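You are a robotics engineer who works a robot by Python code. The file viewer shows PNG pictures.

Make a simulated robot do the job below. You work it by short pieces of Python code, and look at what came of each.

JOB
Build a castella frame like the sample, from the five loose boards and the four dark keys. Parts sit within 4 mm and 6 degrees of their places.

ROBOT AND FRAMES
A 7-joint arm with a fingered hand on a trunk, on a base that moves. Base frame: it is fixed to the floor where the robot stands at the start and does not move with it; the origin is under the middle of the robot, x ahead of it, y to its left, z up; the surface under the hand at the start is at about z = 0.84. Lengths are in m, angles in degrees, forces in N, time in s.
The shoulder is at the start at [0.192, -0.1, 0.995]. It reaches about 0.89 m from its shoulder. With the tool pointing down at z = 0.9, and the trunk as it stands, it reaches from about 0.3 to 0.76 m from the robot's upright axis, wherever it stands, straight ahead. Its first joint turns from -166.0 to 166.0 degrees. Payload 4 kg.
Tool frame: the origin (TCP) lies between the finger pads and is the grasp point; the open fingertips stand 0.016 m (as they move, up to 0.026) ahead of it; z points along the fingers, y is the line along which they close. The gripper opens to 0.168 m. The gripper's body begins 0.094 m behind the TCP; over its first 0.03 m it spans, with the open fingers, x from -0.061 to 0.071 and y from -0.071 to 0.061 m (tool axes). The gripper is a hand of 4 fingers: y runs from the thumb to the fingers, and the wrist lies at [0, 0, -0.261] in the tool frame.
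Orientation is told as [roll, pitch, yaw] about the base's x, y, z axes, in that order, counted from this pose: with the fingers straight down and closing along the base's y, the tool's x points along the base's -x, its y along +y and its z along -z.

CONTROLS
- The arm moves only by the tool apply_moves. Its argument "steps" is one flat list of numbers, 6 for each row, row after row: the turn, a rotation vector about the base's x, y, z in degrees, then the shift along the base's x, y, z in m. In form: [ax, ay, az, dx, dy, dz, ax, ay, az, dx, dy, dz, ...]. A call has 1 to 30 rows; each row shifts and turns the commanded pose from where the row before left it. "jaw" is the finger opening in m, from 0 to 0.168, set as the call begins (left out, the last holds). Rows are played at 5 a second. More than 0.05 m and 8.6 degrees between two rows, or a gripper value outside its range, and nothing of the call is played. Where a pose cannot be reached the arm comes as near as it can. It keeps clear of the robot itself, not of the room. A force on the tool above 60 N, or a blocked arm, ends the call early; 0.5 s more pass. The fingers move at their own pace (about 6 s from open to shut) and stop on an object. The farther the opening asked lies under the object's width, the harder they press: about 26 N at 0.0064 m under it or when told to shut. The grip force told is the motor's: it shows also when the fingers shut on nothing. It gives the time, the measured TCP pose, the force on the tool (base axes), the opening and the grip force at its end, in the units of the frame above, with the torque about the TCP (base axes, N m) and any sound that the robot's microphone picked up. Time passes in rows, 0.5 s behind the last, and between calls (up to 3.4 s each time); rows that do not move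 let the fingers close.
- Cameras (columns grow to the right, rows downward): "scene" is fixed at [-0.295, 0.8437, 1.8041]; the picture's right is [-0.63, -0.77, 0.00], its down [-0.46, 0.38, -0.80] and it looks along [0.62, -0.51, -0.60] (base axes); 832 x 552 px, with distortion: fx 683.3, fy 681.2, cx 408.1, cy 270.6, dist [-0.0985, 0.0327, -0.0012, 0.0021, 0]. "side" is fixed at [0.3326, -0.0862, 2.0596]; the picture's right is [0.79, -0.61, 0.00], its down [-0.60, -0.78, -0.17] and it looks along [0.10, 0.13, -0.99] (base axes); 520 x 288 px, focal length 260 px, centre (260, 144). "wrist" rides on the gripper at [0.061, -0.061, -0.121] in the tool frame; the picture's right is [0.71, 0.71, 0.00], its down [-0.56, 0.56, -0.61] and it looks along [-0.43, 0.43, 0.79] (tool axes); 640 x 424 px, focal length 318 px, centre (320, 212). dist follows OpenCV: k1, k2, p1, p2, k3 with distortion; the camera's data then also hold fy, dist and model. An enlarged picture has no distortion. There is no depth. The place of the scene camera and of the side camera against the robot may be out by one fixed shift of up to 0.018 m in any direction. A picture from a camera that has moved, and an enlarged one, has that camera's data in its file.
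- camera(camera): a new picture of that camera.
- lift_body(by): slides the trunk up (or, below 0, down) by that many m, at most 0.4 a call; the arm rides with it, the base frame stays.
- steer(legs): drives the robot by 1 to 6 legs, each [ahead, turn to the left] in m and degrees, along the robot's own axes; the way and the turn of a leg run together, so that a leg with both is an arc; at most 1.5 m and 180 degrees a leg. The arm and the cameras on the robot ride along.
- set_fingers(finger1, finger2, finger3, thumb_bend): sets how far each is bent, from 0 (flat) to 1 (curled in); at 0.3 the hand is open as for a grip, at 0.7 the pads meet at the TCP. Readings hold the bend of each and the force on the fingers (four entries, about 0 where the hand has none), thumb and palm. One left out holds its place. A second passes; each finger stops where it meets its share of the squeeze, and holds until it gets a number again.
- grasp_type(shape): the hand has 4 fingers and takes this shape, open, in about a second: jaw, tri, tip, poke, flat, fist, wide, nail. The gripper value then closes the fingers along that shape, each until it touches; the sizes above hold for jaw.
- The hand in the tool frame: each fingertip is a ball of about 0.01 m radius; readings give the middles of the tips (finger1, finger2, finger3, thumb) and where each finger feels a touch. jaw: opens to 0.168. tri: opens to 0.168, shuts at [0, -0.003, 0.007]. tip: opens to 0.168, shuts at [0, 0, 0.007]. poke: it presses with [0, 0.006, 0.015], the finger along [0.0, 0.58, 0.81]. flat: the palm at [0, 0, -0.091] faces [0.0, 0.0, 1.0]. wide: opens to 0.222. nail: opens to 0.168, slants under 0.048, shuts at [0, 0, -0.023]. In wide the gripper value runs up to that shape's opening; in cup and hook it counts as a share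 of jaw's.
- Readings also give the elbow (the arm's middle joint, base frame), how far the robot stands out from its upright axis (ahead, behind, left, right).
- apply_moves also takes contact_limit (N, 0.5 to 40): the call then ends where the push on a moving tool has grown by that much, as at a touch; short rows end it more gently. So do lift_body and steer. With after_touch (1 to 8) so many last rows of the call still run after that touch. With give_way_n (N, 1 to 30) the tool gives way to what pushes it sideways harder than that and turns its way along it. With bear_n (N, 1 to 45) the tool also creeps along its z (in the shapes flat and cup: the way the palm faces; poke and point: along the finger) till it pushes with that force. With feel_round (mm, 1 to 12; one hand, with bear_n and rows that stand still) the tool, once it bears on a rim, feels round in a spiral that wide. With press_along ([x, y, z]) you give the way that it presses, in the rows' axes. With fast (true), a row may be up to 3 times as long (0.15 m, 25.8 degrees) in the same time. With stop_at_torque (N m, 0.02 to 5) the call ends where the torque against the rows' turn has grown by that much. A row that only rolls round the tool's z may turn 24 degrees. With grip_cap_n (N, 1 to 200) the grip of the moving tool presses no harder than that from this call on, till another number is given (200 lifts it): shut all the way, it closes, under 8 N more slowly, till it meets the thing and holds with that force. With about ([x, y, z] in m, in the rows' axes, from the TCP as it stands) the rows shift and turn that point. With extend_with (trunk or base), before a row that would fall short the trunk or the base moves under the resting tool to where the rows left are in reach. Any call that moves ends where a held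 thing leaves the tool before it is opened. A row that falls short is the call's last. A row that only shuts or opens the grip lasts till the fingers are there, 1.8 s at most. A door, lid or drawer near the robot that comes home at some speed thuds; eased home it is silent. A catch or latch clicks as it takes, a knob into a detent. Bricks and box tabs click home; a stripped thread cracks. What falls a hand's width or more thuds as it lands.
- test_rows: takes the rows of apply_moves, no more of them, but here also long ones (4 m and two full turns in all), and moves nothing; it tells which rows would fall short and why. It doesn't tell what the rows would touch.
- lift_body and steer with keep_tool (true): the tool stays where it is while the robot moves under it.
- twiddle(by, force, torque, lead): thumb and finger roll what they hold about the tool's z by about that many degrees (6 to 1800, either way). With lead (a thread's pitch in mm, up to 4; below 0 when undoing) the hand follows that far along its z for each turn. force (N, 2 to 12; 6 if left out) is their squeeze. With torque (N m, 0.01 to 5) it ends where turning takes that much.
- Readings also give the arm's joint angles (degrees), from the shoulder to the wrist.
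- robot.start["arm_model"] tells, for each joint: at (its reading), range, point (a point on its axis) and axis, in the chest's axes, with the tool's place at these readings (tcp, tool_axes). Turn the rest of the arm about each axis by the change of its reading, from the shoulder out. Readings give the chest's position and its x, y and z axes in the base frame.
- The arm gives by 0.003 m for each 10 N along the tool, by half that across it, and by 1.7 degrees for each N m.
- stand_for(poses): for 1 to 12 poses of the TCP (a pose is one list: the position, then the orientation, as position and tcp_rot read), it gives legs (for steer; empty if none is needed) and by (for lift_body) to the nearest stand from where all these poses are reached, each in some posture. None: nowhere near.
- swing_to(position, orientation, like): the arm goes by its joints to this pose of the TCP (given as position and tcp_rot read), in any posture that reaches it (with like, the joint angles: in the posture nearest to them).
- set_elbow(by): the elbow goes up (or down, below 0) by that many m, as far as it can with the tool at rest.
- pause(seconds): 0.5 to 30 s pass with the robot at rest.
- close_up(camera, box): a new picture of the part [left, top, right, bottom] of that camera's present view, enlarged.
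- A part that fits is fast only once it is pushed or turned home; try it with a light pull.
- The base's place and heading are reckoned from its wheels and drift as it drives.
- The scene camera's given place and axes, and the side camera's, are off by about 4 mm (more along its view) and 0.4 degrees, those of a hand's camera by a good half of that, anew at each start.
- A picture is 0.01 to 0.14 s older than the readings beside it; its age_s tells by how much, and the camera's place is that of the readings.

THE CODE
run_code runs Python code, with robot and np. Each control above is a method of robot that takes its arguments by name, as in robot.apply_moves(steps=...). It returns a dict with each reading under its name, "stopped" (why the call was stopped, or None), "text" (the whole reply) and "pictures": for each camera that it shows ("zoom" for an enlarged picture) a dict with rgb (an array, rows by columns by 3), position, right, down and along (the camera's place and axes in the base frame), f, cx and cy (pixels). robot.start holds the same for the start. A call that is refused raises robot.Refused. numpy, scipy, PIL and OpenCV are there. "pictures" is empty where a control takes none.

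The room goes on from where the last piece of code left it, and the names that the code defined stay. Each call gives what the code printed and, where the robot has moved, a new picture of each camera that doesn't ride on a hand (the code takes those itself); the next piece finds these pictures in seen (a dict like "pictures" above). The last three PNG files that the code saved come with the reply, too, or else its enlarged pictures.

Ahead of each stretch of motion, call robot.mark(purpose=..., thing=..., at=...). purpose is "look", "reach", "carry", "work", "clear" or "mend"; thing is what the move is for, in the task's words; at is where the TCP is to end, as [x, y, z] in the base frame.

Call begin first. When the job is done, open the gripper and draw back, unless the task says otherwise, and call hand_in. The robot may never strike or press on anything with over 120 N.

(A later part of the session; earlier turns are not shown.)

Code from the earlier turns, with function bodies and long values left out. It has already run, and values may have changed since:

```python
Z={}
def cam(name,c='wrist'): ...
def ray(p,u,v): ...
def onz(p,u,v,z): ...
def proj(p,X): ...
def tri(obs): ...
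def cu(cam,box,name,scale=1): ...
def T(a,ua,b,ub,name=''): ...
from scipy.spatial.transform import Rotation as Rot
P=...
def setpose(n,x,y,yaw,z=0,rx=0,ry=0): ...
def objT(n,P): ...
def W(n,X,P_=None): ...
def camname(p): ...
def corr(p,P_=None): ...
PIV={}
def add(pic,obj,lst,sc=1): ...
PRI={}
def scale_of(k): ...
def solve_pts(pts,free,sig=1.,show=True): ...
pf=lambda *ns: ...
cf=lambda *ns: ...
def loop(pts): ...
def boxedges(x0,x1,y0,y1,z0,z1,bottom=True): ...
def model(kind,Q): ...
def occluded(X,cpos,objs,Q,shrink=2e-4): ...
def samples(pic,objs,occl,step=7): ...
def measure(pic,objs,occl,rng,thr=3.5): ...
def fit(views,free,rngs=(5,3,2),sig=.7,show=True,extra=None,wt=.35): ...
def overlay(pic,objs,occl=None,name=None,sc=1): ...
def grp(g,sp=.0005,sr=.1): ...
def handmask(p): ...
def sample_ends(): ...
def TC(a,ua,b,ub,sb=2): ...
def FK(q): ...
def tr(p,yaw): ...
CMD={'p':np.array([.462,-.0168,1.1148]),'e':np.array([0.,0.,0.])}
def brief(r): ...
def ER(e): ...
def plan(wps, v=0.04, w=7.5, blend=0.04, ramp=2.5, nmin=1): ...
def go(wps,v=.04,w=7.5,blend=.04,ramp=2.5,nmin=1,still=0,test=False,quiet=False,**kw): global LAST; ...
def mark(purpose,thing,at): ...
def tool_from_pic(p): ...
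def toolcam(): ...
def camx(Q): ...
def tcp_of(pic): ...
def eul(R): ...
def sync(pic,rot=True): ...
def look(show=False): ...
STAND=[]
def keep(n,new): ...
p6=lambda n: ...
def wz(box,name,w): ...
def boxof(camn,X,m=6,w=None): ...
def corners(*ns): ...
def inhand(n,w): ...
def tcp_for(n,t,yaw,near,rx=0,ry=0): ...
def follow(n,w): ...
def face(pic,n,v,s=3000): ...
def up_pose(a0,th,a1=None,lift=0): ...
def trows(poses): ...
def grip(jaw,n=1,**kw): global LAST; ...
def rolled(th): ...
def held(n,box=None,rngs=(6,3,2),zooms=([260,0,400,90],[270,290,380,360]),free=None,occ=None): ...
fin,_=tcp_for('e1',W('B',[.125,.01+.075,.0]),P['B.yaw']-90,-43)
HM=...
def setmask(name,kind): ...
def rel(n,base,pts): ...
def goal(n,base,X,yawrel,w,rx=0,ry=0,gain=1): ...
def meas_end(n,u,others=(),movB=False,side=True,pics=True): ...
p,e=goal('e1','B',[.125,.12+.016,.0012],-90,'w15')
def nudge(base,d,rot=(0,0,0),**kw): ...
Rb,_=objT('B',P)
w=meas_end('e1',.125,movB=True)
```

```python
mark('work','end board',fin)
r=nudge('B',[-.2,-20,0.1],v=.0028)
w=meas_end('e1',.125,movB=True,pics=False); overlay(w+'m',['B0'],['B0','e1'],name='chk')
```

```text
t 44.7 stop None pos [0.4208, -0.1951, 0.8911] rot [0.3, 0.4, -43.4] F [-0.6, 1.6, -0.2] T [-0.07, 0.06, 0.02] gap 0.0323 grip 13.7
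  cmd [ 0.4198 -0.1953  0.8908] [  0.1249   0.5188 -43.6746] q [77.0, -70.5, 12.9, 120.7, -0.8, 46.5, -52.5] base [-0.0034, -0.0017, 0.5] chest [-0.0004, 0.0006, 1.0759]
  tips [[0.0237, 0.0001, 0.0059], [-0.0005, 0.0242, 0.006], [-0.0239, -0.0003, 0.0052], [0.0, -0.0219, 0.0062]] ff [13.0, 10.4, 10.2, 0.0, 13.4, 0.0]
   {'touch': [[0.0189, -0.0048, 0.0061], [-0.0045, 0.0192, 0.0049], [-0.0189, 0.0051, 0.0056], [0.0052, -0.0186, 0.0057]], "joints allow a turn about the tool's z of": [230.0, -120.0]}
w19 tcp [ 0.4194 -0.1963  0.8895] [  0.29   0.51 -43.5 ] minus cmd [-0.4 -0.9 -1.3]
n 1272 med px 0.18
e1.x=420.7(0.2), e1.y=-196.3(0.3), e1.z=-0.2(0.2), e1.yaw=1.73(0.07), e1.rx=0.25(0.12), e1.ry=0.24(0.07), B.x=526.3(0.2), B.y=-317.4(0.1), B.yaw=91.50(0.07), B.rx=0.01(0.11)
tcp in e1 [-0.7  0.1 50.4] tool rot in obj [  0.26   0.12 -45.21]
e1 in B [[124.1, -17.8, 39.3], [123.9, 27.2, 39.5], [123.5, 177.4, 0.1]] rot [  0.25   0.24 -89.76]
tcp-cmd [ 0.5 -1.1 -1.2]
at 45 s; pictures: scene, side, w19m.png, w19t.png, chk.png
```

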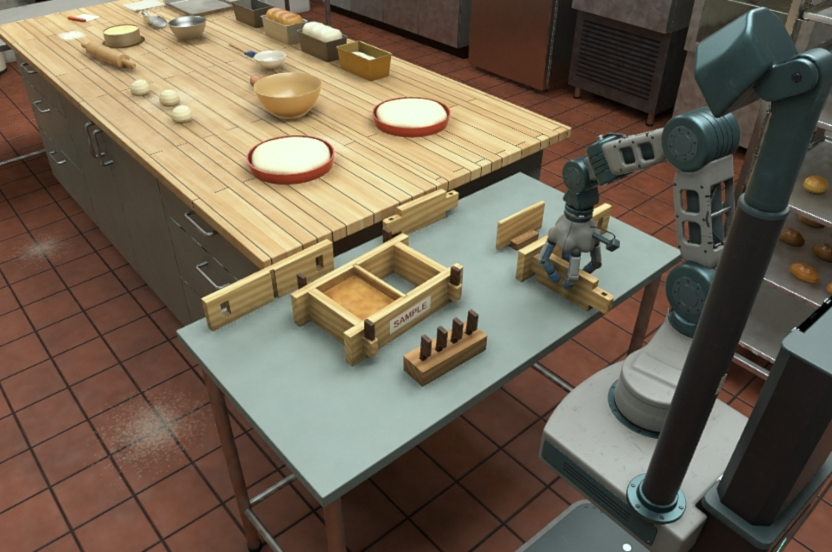

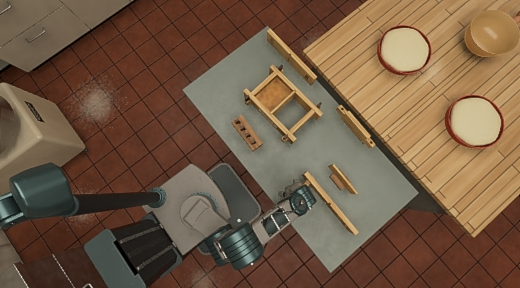

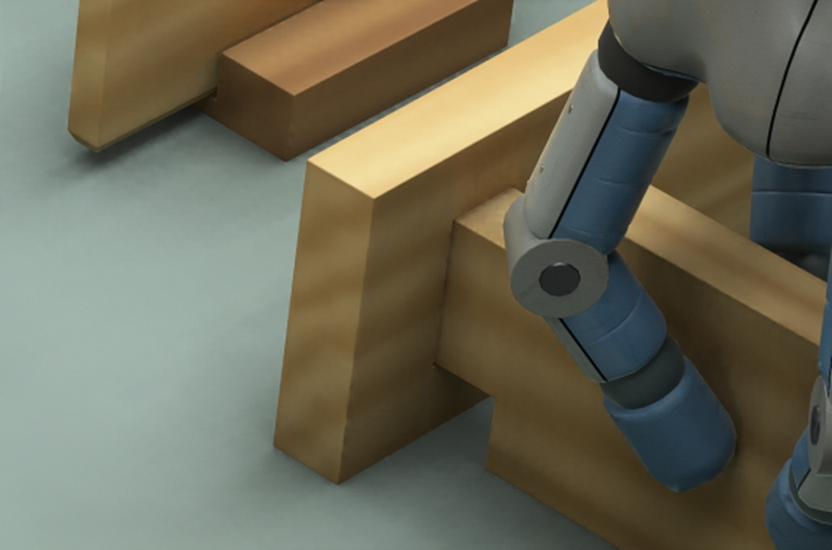

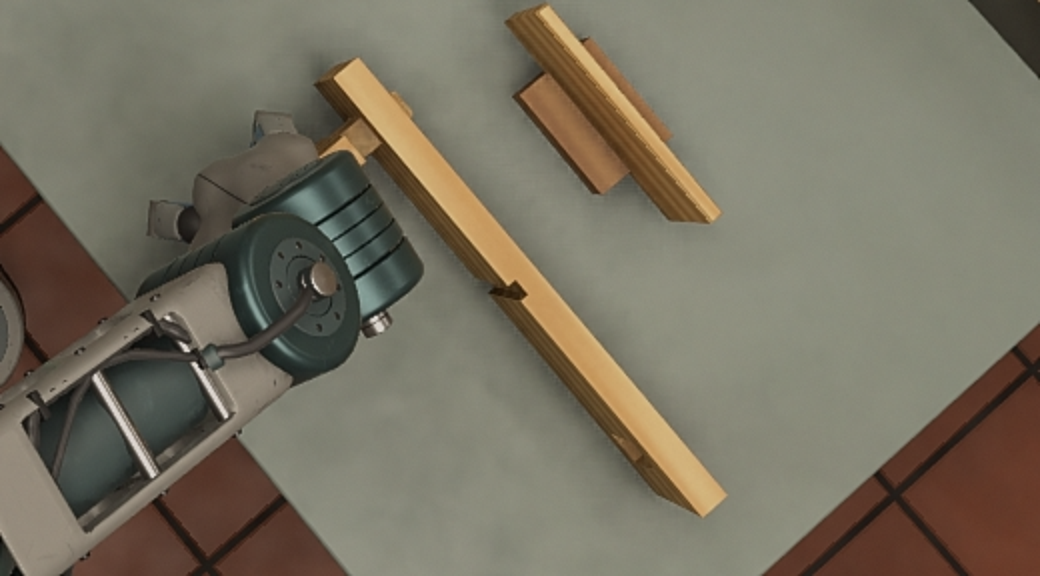

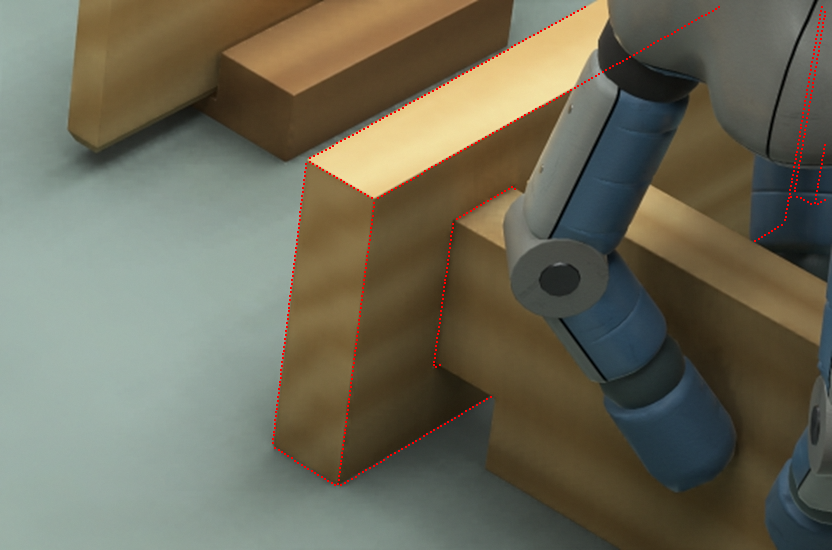

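```python
Rb,_=objT('B',P)
r=go([(CMD['p']+Rb@[.0008,-.002,.0003],CMD['e']),(CMD['p']+Rb@[.0009,-.0177,.0003],CMD['e'])],v=.0025,ramp=0,blend=.0005)
w=meas_end('e1',.125,movB=True,pics=False); overlay(w+'s',['B','e1'],name='chk')
```

```text
t 46.8 stop None pos [0.437, -0.192, 0.8908] rot [0.2, 0.5, -43.7] F [-1.0, -0.1, 0.0] T [0.02, 0.06, -0.08] gap 0.0327 grip 13.4
  cmd [ 0.4374 -0.194   0.8911] [  0.1249   0.5188 -43.6746] q [75.0, -68.9, 15.0, 117.8, -0.7, 47.5, -51.9] base [-0.0034, -0.0017, 0.5] chest [-0.0004, 0.0006, 1.0759]
  tips [[0.0237, 0.0001, 0.0059], [0.0002, 0.0242, 0.0052], [-0.0239, -0.0003, 0.0052], [0.0, -0.0219, 0.0062]] ff [13.4, 10.2, 11.1, 0.1, 12.8, 0.0]
   {'touch': [[0.0192, -0.0052, 0.0063], [-0.0049, 0.0186, 0.0051], [-0.019, 0.0048, 0.0046], [0.005, -0.0193, 0.0063]], "joints allow a turn about the tool's z of": [230.0, -120.0]}
w20 tcp [ 0.4371 -0.1924  0.8899] [  0.29   0.44 -43.65] minus cmd [-0.3  1.6 -1.1]
n 1233 med px 0.24
e1.x=437.4(0.3), e1.y=-193.3(0.3), e1.z=0.2(0.3), e1.yaw=1.25(0.07), e1.rx=-0.05(0.14), e1.ry=0.27(0.07), B.x=526.6(0.2), B.y=-316.6(0.1), B.yaw=91.26(0.06), B.rx=0.04(0.12)
tcp in e1 [-0.5  0.2 49.8] tool rot in obj [  0.44   0.26 -44.93]
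e1 in B [[125.2, -33.7, 39.7], [125.2, 11.3, 39.9], [125.2, 161.5, 0.5]] rot [ -0.05   0.23 -90.02]
tcp-cmd [-0.4  0.8 -1.6]
at 47 s; pictures: scene, side, w20m.png, w20t.png, chk.png
```

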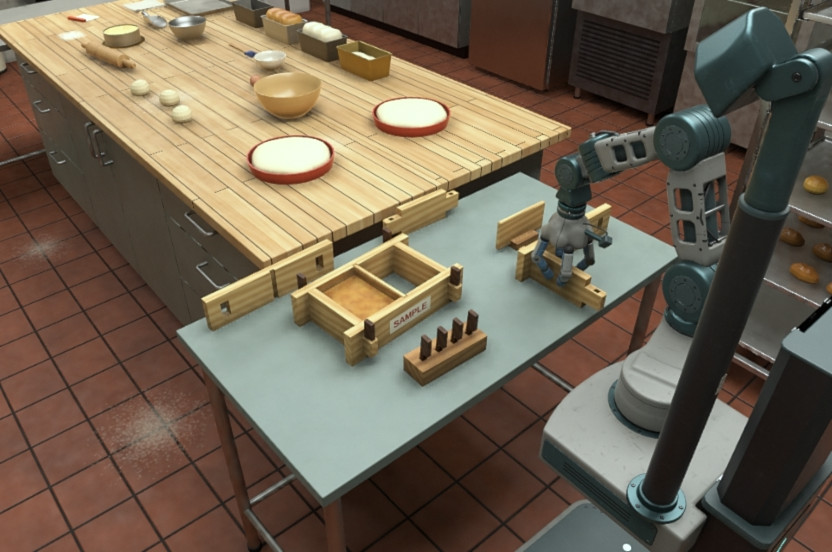

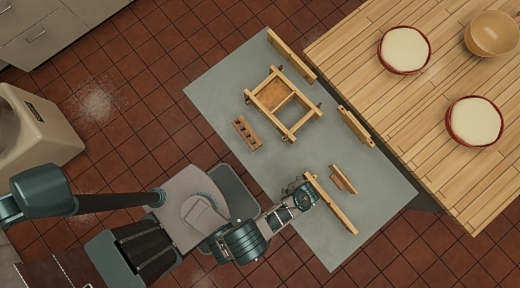

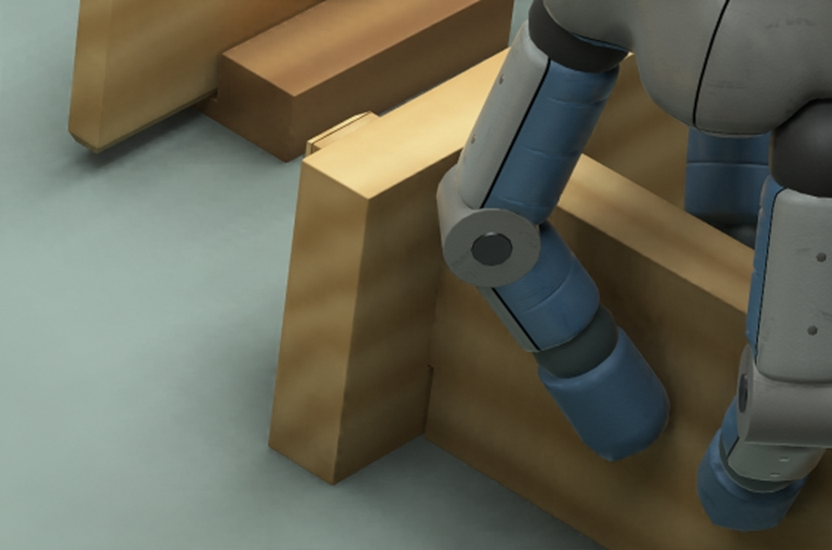

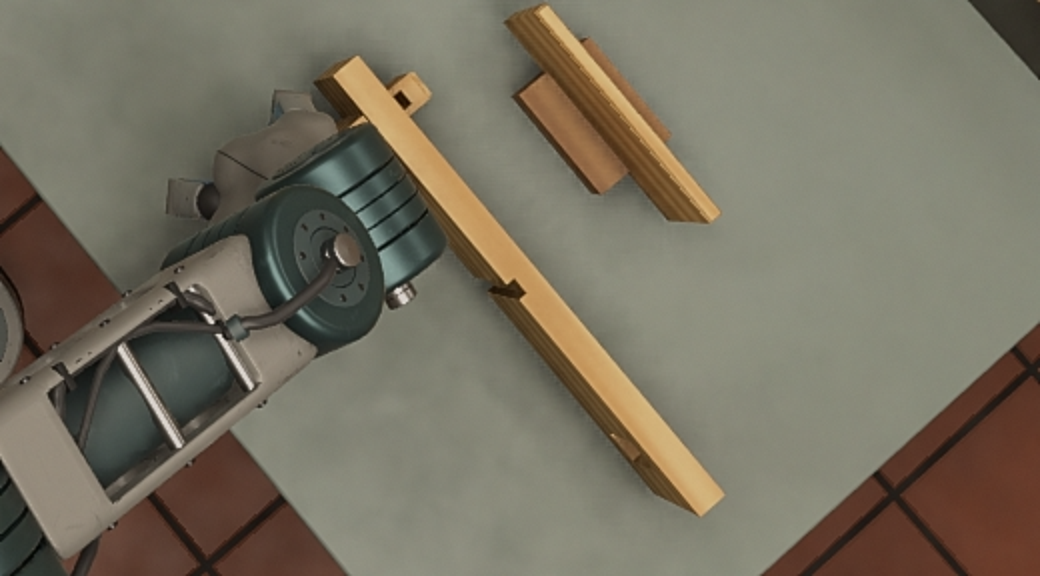

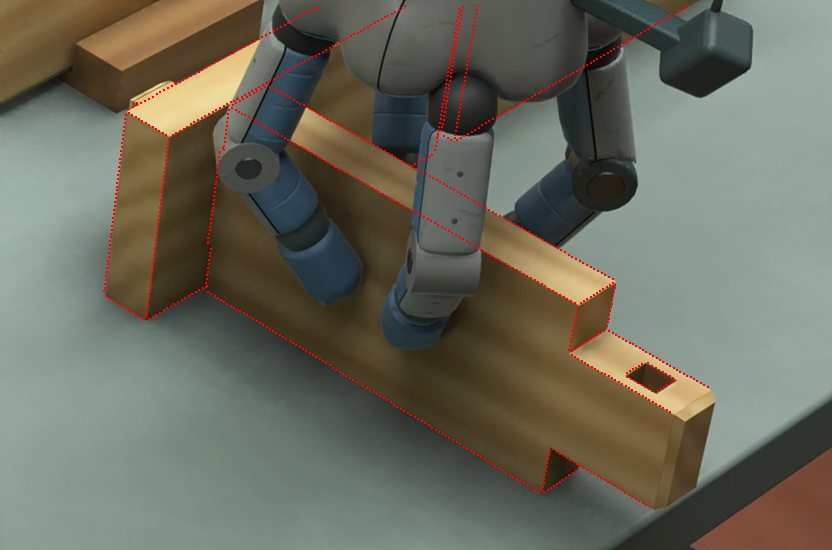

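```python
mark('clear','end board',CMD['p']+[0,0,.115])
r=grip(.058,1)
r=go([(CMD['p']+[0,0,.087],[0,0,CMD['e'][2]])],v=.03,ramp=2.5)
w=look(); P['e1.z']=P['e1.rx']=P['e1.ry']=P['B.rx']=0
HM['open58']=[[(0,848),(48,848),(60,760),(76,680),(140,270),(170,200),(215,165),(300,170),(345,198),(500,200),(545,220),(568,270),(540,325),(450,345),(388,362),(400,630),(440,560),(480,480),(515,425),(565,428),(585,465),(555,560),(510,660),(500,770),(560,755),(625,690),(770,655),(740,560),(708,470),(730,428),(785,428),(830,520),(875,620),(905,640),(900,350),(800,335),(745,320),(722,265),(750,212),(800,200),(965,198),(1010,168),(1075,168),(1120,215),(1160,300),(1215,690),(1250,800),(1250,848)]]
setmask(w,'open58'); o=['e1','B','D']
cu('scene',boxof('scene',corners('e1','B')),w+'s'); cu('side',boxof('side',corners('B'),8),w+'t',2); wz([250,215,390,330],w+'b',w); setmask(w+'b','open58')
fit([(k,['e1','B'],o) for k in(w,w+'s',w+'b')]+[(w+'t',['B'],o)],pf('e1','B')+cf(Z[w]['grp'][0]),rngs=(7,4,2),sig=1)
rel('e1','B',[[.12,0,.04],[.075,0,.04],[-.12,0,0]])
overlay(w+'s',o); wz([280,225,370,290],w+'j',w);
```

```text
t 48.1 stop None pos [0.4369, -0.192, 0.8907] rot [0.3, 0.4, -43.6] F [0.3, -0.1, -0.4] T [-0.01, -0.02, -0.01] gap 0.0576 grip 0.0
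  cmd [ 0.4374 -0.194   0.8911] [  0.1249   0.5188 -43.6746] q [75.0, -68.9, 15.0, 117.8, -0.7, 47.4, -52.0] base [-0.0034, -0.0017, 0.5] chest [-0.0004, 0.0006, 1.0759]
  tips [[0.0392, -0.0004, 0.0069], [0.0, 0.0378, 0.0064], [-0.0377, 0.0, 0.0071], [-0.0002, -0.0381, 0.0063]] ff [0.1, 0.0, 0.1, 0.0, 0.0, 0.1]
   {'mean force': [-0.01, -0.02, 0.27], "joints allow a turn about the tool's z of": [230.0, -120.0]}
t 49.6 stop None pos [0.438, -0.1924, 0.9789] rot [-0.2, -0.2, -43.6] F [0.1, -0.6, 0.0] T [-0.02, 0.02, 0.0] gap 0.0572 grip 0.2
  cmd [ 0.4374 -0.194   0.9781] [  0.       0.     -43.6746] q [72.7, -67.0, 4.4, 111.6, 0.5, 63.8, -52.4] base [-0.0034, -0.0017, 0.5] chest [-0.0003, 0.0006, 1.0759]
  tips [[0.0392, -0.0004, 0.0069], [0.0, 0.0378, 0.0064], [-0.0377, 0.0, 0.0071], [-0.0002, -0.0381, 0.0063]] ff [0.1, 0.0, 0.0, 0.1, 0.0, 0.0]
   {"joints allow a turn about the tool's z of": [230.0, -120.0]}
w21 tcp [ 0.4369 -0.1923  0.9789] [ -0.09  -0.17 -43.66] minus cmd [-0.6  1.7  0.8]
n 762 med px 0.14
e1.x=437.7(0.2), e1.y=-193.3(0.2), e1.yaw=1.39(0.12), B.x=526.6(0.2), B.y=-316.6(0.3), B.yaw=91.24(0.06), g21.x=0.2(0.4), g21.y=-0.3(0.3), g21.z=0.1(0.4), g21.rx=-0.04(0.08), g21.ry=-0.03(0.08), g21.rz=0.03(0.07)
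e1 in B [[125.5, -33.8, 40.0], [125.4, 11.2, 40.0], [124.9, 206.2, 0.0]] rot [  0.     0.   -89.84]
at 50 s; pictures: scene, side, w21b.png, w21s_o.png, w21j.png
```

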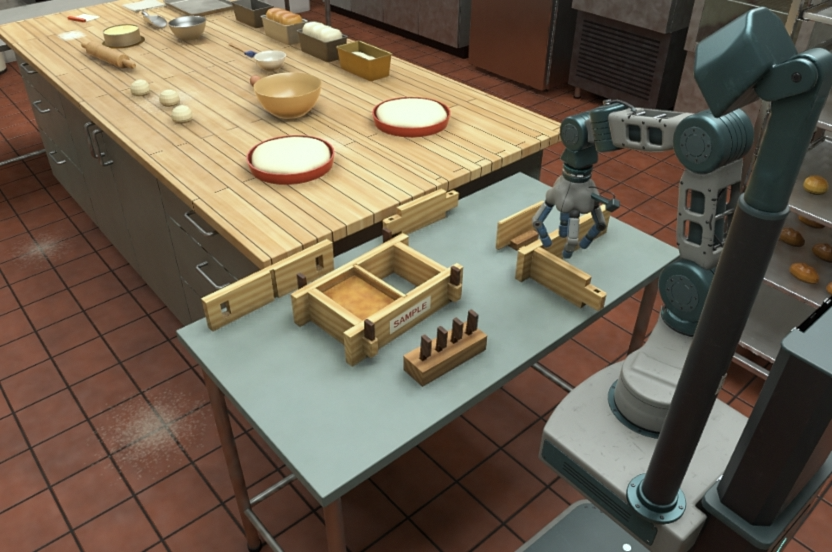

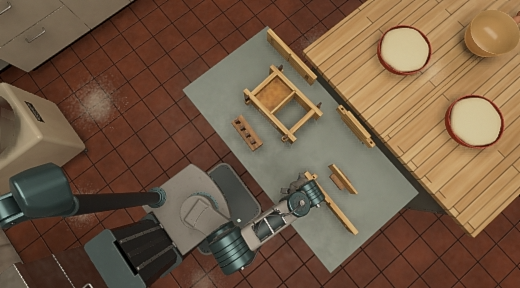

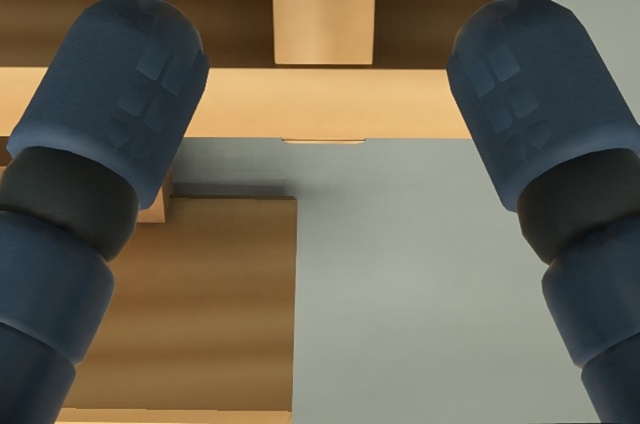

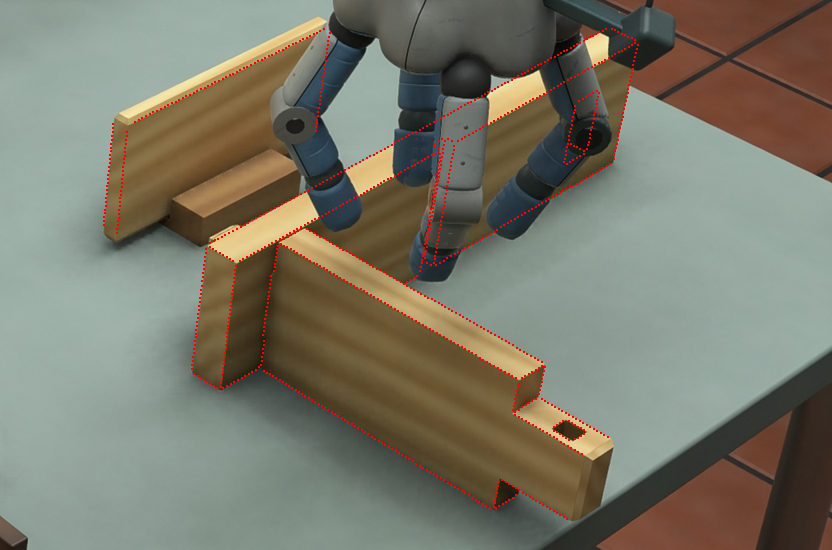

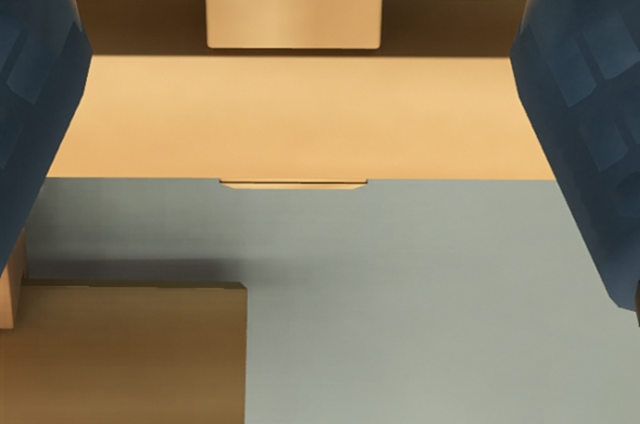

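```python
g=W('E2',[0,0,.062])
mark('reach','second end board',g)
r=robot.lift_body(by=.028); brief(r)
r=robot.steer(legs=[[0,55],[.141,-55]]); LAST=r; brief(r); print(r['chest axes'],r['stands out'])
CMD['p']=np.array(r['position']);CMD['e']=np.array([0,0,r['tcp_rot'][2]])
def newstand(n):
    global STAND
    for a in 'xyz': P[n+'.'+a]=0.;P[n+'.r'+a]=0.
    PRI.update({n+'.x':(0,.01),n+'.y':(0,.01),n+'.z':(0,.0006),n+'.rz':(0,2),n+'.rx':(0,.05),n+'.ry':(0,.05)})
    PIV[n]=np.array([*LAST['chest position'][:2],0]); STAND=[n]
newstand('S1')
w=look(); overlay(w,['e1','B','D','E2','SF','SN'],sc=2)
```

```text
t 50.5 stop None pos [0.4375, -0.1928, 1.0087] rot [-0.2, -0.2, -43.6] F [0.1, 0.4, -0.2] T [-0.03, 0.01, 0.0] gap 0.0572 grip 0.0
  cmd [ 0.4374 -0.194   0.9781] [  0.       0.     -43.6746] q [75.3, -70.1, 5.9, 109.9, 0.5, 64.1, -52.0] base [-0.0034, -0.0017, 0.5] chest [0.0005, 0.0006, 1.1042]
  tips [[0.0392, -0.0004, 0.0069], [0.0, 0.0378, 0.0064], [-0.0377, 0.0, 0.0071], [-0.0002, -0.0381, 0.0063]] ff [0.0, 0.0, 0.1, 0.0, 0.1, 0.0]
t 55.8 stop None pos [0.5547, -0.1332, 1.0086] rot [-0.1, -0.2, -43.8] F [0.7, -0.3, 1.1] T [0.0, -0.01, -0.01] gap 0.0572 grip 0.1
  cmd [ 0.4374 -0.194   0.9781] [  0.       0.     -43.6746] q [75.2, -70.0, 5.8, 109.9, 0.4, 64.2, -51.9] base [0.1184, 0.0625, -0.2] chest [0.1173, 0.0589, 1.103]
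  tips [[0.0392, -0.0004, 0.0069], [0.0, 0.0378, 0.0064], [-0.0377, 0.0, 0.0071], [-0.0002, -0.0381, 0.0063]] ff [0.0, 0.1, 0.0, 0.0, 0.1, 0.0]
[[1.0, -0.0022, 0.0002], [0.0022, 1.0, 0.0], [-0.0002, 0.0, 1.0]] [0.505, 0.257, 0.267, 0.267]
w22 tcp [ 0.5542 -0.1343  1.0072] [ -0.08  -0.22 -43.73] minus cmd [-0.5 -1.1 -1.4]
at 56 s; pictures: scene, side, w22_o.png
```

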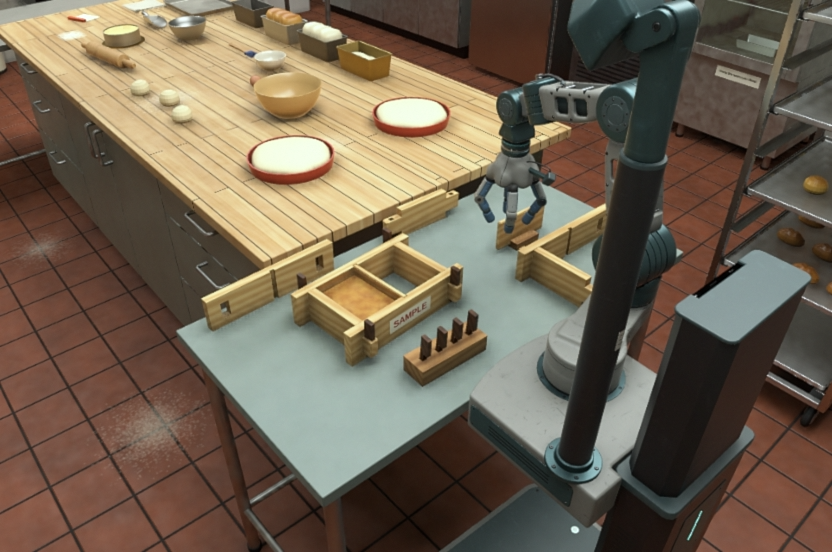

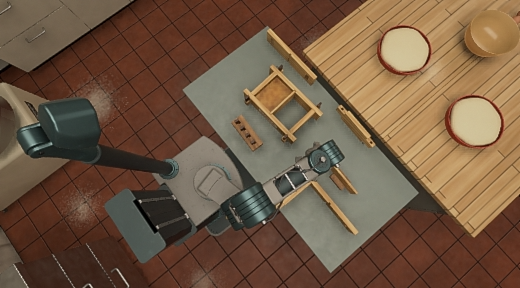

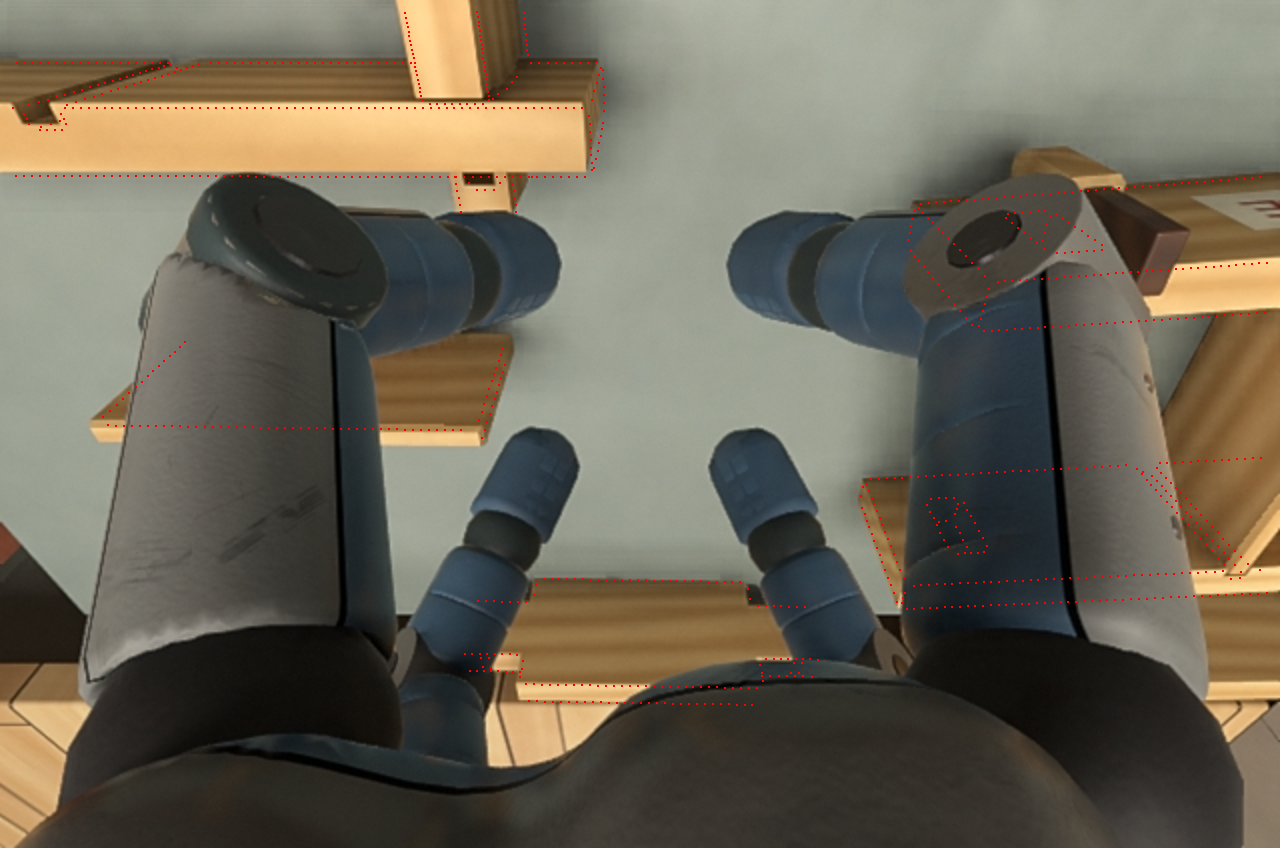

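```python
setmask(w,'open58'); o=['e1','B','D','E2','SF','SN','SE1','SE2','SD']
wz([0,0,320,110],w+'a',w); wz([230,230,460,360],w+'b',w)
for k in 'ab': setmask(w+k,'open58')
VS1=[(w,['e1','B','E2','SF','SN'],o),(w+'a',['e1','B'],o),(w+'b',['E2','SF'],o)]; GS1=[Z[w]['grp'][0]]
fit(VS1,cf('S1',*GS1),rngs=(7,4,2),sig=1.2)
OFF=np.array([P['S1.x'],P['S1.y'],0]); CMD['p']=CMD['p']+OFF   # commands now kept in the model's frame
g=W('E2',[0,0,.060]); yaw=P['E2.yaw']-45
wps=[(g+[-.012,0,.085],yaw-3),(g+[0,0,.052],yaw)]
print(trows(wps+[(g,yaw),(g+[0,0,.03],yaw),(g+[-.03,0,.11],yaw)]))
gA=W('A',[0,0,.06]); print(trows([(gA+[-.03,0,.11],-41.5),(gA+[0,0,.05],-41.5),(gA,-41.5)]))
r=go(wps,ramp=4,v=.035,w=7)
w=look(); setmask(w,'open58'); overlay(w,['E2','A','SF'],sc=2)
```

```text
n 765 med px 0.19
S1.x=1.6(1.0), S1.y=2.1(1.2), S1.z=0.2(0.5), S1.rx=-0.00(0.05), S1.ry=-0.00(0.04), S1.rz=-0.01(0.10), g22.x=0.0(0.5), g22.y=0.0(0.5), g22.z=0.1(0.4), g22.rx=0.01(0.07), g22.ry=0.01(0.06), g22.rz=-0.00(0.10)
every row is in reach
every row is in reach
t 59.6 stop None pos [0.8453, -0.1327, 0.951] rot [-0.3, 0.0, 44.9] F [-0.2, -0.3, 0.0] T [0.0, 0.01, -0.04] gap 0.0572 grip 0.0
  cmd [ 0.8465 -0.1284  0.9514] [ 0.      0.     45.0381] q [32.6, -22.1, 61.5, 32.4, 1.0, 85.8, -146.6] base [0.1182, 0.0625, -0.2] chest [0.1173, 0.0588, 1.103]
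  tips [[0.0392, -0.0004, 0.0069], [0.0, 0.0378, 0.0064], [-0.0377, 0.0, 0.0071], [-0.0002, -0.0381, 0.0063]] ff [0.0, 0.0, 0.1, 0.0, 0.1, 0.0]
   {"joints allow a turn about the tool's z of": [350.0, -50.0]}
w23 tcp [ 0.8458 -0.1292  0.9527] [-0.41 -0.06 45.  ] minus cmd [-0.7 -0.8  1.3]
at 60 s; pictures: scene, side, w22a.png, w22b.png, w23_o.png
```

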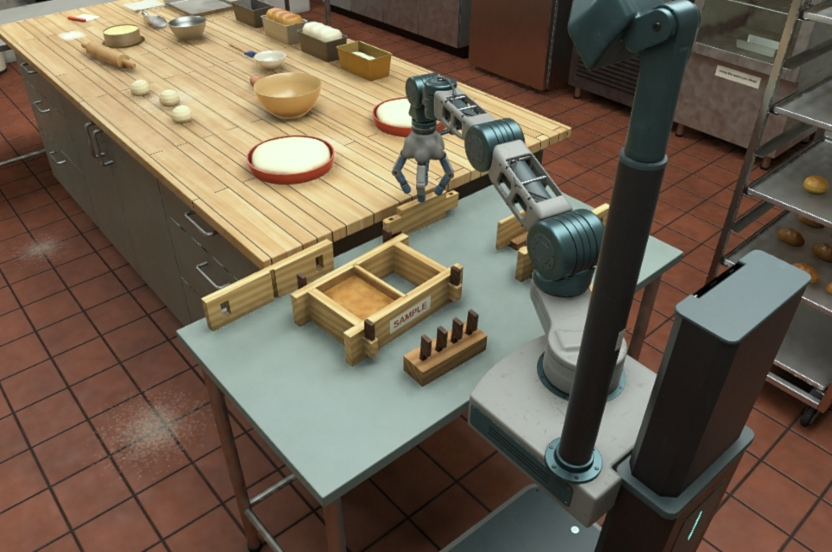

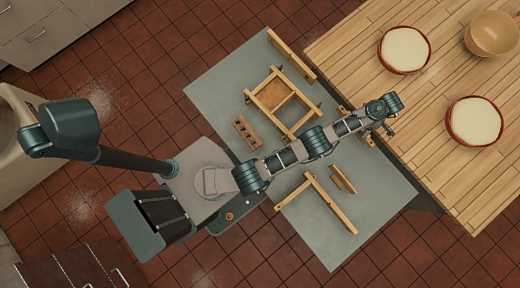

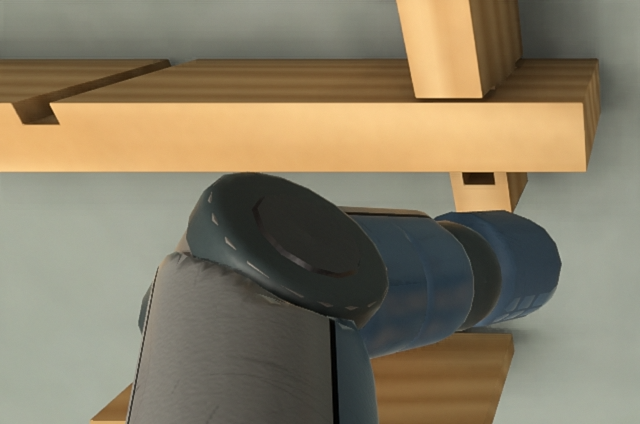

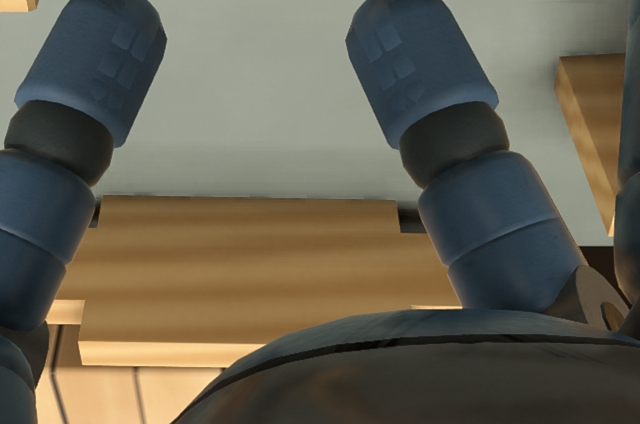

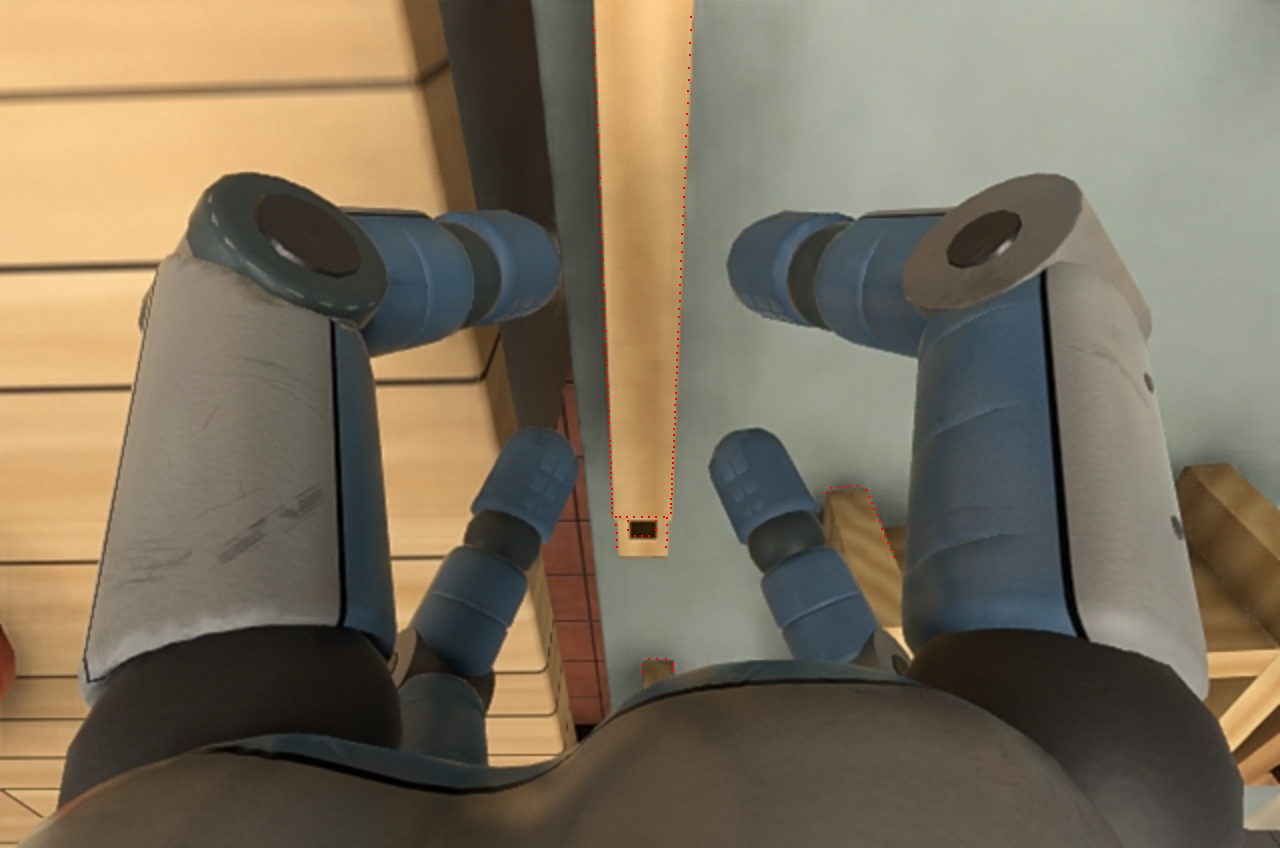

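```python
wz([260,220,460,350],w+'b',w); setmask(w+'b','open58')
VS1+=[(w,['E2','SF','A'],o),(w+'b',['E2','SF','A'],o)]; GS1+=[Z[w]['grp'][0]]
fit(VS1,cf('S1',*GS1),rngs=(5,3,2),sig=1.2,show=['S1'])
def where(n,w):
    a,b=tcp_of(w); R,t=objT(n,P); print('tcp in',n,np.round((a-t)@R*1000,1),np.round(eul(R.T@b),2),'tcp-cmd',np.round((a-CMD['p'])*1000,1)); return a-CMD['p']
d=where('E2',w)
print('bench edge',onz(corr(Z[w]),415/2,80/2,.896),onz(corr(Z[w]),485/2,378/2,.896))
r=go([(g-.5*d,yaw)],v=.018,ramp=2.5,jaw=.053)
w=look(); setmask(w,'open58')
fit([(w,['E2'],['E2'])],cf(Z[w]['grp'][0]),rngs=(5,3,2),sig=1.2,show=False); d=where('E2',w); overlay(w,['E2'],sc=2)
```

```text
n 1010 med px 0.22
S1.x=1.6(0.8), S1.y=2.2(1.1), S1.z=-0.0(0.4), S1.rx=0.00(0.04), S1.ry=0.01(0.04), S1.rz=-0.06(0.07)
tcp in E2 [ -1.4   0.5 112.7] [ -0.44  -0.07 -45.09] tcp-cmd [-0.5 -1.4  0.7]
bench edge [ 0.9033 -0.1846  0.896 ] [ 0.8992 -0.0962  0.896 ]
t 61.1 stop None pos [0.8468, -0.1304, 0.8996] rot [-0.3, 0.0, 44.9] F [-0.3, 0.1, 0.3] T [-0.01, 0.0, 0.0] gap 0.0537 grip 0.0
  cmd [ 0.8468 -0.1276  0.8991] [ 0.      0.     45.0381] q [36.8, -27.6, 65.7, 35.0, 0.6, 79.0, -145.0] base [0.1182, 0.0625, -0.2] chest [0.1173, 0.0589, 1.1025]
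  tips [[0.0361, -0.0004, 0.0058], [-0.0001, 0.0355, 0.0076], [-0.0352, 0.0001, 0.0068], [0.0005, -0.036, 0.0061]] ff [0.1, 0.0, 0.0, 0.0, 0.0, 0.0]
   {"joints allow a turn about the tool's z of": [360.0, -60.0]}
w24 tcp [ 0.8472 -0.1276  0.8989] [-0.32 -0.11 44.94] minus cmd [ 0.5  0.  -0.2]
tcp in E2 [ 0.6 -1.  59.4] [ -0.34  -0.11 -45.1 ] tcp-cmd [ 0.8 -0.1 -0.3]
at 61 s; pictures: scene, side, w23b.png, w24_o.png
```

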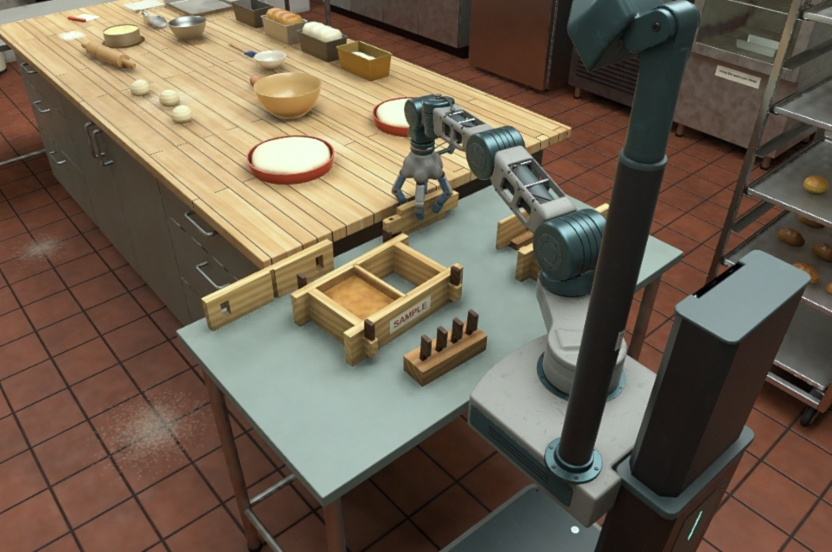

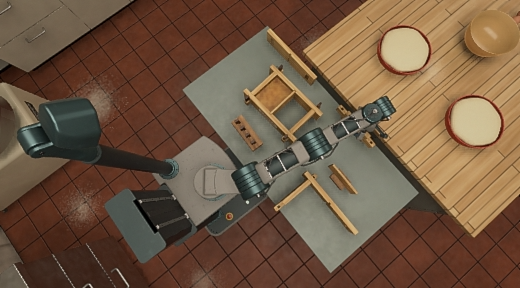

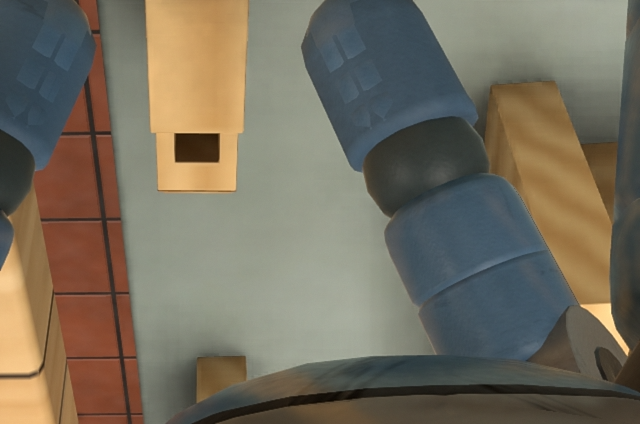

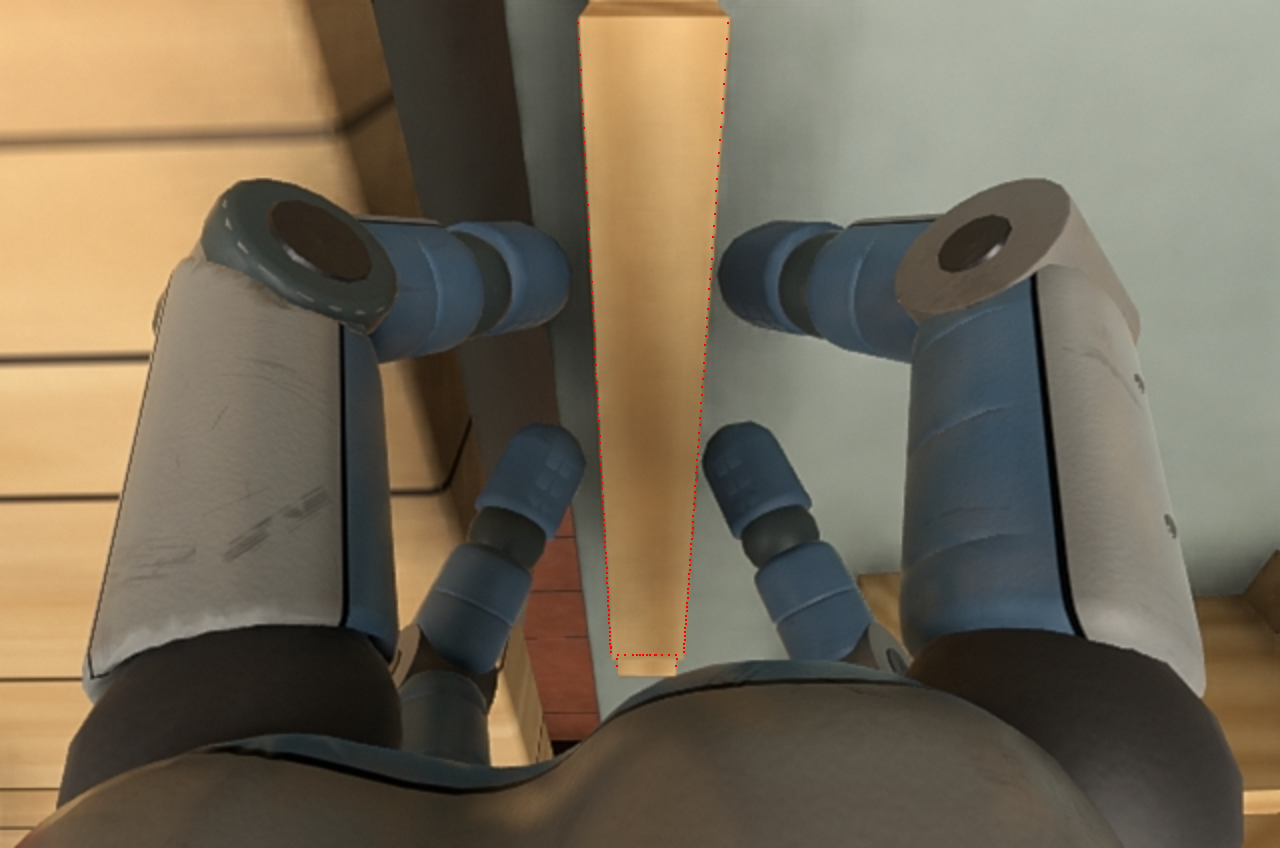

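```python
r=go([(CMD['p']+[-.0008,-.0004,-.006],CMD['e'])],v=.0035,ramp=0,jaw=0,still=4,grip_cap_n=13)
keep('E2','e2'); P['e2.z']=.001
w=held('e2'); overlay(w+'s',['e2'])
pre,e=tcp_for('e2',W('B',[-.125,.01+.12+.016,.005]),P['B.yaw']-90,-43)
fin,_=tcp_for('e2',W('B',[-.125,.01+.075,.0]),P['B.yaw']-90,-43)
c=CMD['p']
wps=[(c+[-.002,0,.012],CMD['e']),([.765,-.20,.995],[0,0,38]),([pre[0]+.004,pre[1],.995],e),(pre+[0,0,.045],e)]
X=go(wps,v=.028,w=6,blend=[.006,.04,.02],ramp=4,test=True); print(X)
```

```text
t 62.8 stop None pos [0.8444, -0.1309, 0.8919] rot [-0.3, 0.0, 44.9] F [0.1, 0.4, -0.3] T [0.02, 0.02, 0.0] gap 0.0321 grip 12.7
  cmd [ 0.846  -0.128   0.8931] [ 0.      0.     45.0381] q [37.7, -28.5, 65.8, 36.1, 0.3, 77.8, -144.6] base [0.1182, 0.0625, -0.2] chest [0.1174, 0.0588, 1.1025]
  tips [[0.0227, -0.0007, 0.0065], [0.0003, 0.0226, 0.0082], [-0.0237, 0.0, 0.0057], [0.0003, -0.0245, 0.0062]] ff [9.9, 13.3, 12.8, 0.1, 10.4, 0.0]
   {'mean force': [-0.15, 0.1, 0.23], 'touch': [[0.018, -0.0053, 0.0061], [-0.0051, 0.0185, 0.0062], [-0.02, 0.0045, 0.0053], [0.0052, -0.0195, 0.006]], "joints allow a turn about the tool's z of": [360.0, -60.0]}
w25 tcp [ 0.8455 -0.1292  0.8924] [-0.26 -0.15 45.08] minus cmd [-0.5 -1.1 -0.8]
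n 626 med px 0.18
e2.x=846.1(0.4), e2.y=-128.7(0.3), e2.z=0.4(0.3), e2.yaw=89.61(0.08), e2.rx=-0.12(0.12), e2.ry=0.06(0.06)
tcp in e2 [-0.1  0.5 52.1] tool rot in obj [ -0.1   -0.16 -44.56]
27 rows: every row is in reach
fingertips at the last pose, as now bent (base frame): [[0.365, -0.431, 0.935], [0.397, -0.43, 0.934], [0.399, -0.464, 0.935], [0.365, -0.465, 0.935]]
[[  0.846   -0.128    0.8931   0.       0.      45.0381]
 [  0.8449  -0.1281   0.8996   0.       0.      45.0373]
 [  0.8393  -0.1323   0.9105   0.       0.      44.6199]
 [  0.8279  -0.1426   0.9234   0.       0.      43.6099]
 [  0.8128  -0.1564   0.9406   0.       0.      42.261 ]
 [  0.7976  -0.1703   0.9579   0.       0.      40.9053]
 [  0.7821  -0.1842   0.9749  -0.0001  -0.0002  39.4646]
 [  0.7639  -0.1991   0.9878  -0.002   -0.0032  36.9526]
 [  0.7427  -0.2142   0.9942  -0.0061  -0.0099  33.1122]
 [  0.7202  -0.2289   0.995   -0.0118  -0.0192  28.3646]
 [  0.6977  -0.2435   0.995   -0.0178  -0.0289  23.5033]
 [  0.6751  -0.2581   0.995   -0.0238  -0.0386  18.6419]
 [  0.6525  -0.2727   0.995   -0.0298  -0.0482  13.7806]
 [  0.6299  -0.2873   0.995   -0.0357  -0.0579   8.9193]
 [  0.6073  -0.3019   0.995   -0.0417  -0.0676   4.058 ]
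 [  0.5847  -0.3165   0.995   -0.0477  -0.0773  -0.8034]
 [  0.5622  -0.3311   0.995   -0.0537  -0.087   -5.6647]
 [  0.5396  -0.3457   0.995   -0.0596  -0.0967 -10.526 ]
 [  0.517   -0.3603   0.995   -0.0656  -0.1063 -15.3874]
 [  0.4944  -0.3749   0.995   -0.0716  -0.116  -20.2487]
 [  0.4718  -0.3895   0.995   -0.0776  -0.1257 -25.11  ]
 [  0.4492  -0.4041   0.995   -0.0835  -0.1354 -29.9714]
 [  0.4267  -0.4187   0.995   -0.0895  -0.1451 -34.8327]
 [  0.4041  -0.4333   0.995   -0.0955  -0.1548 -39.694 ]
 [  0.3867  -0.4439   0.9812  -0.0998  -0.1618 -43.2105]
 [  0.3847  -0.4442   0.9613  -0.0999  -0.162  -43.3197]
 [  0.3837  -0.4442   0.9481  -0.0999  -0.162  -43.3197]
 [  0.3832  -0.4442   0.9415  -0.0999  -0.162  -43.3197]]
at 63 s; pictures: scene, side, w25z0.png, w25z1.png, w25s_o.png
```

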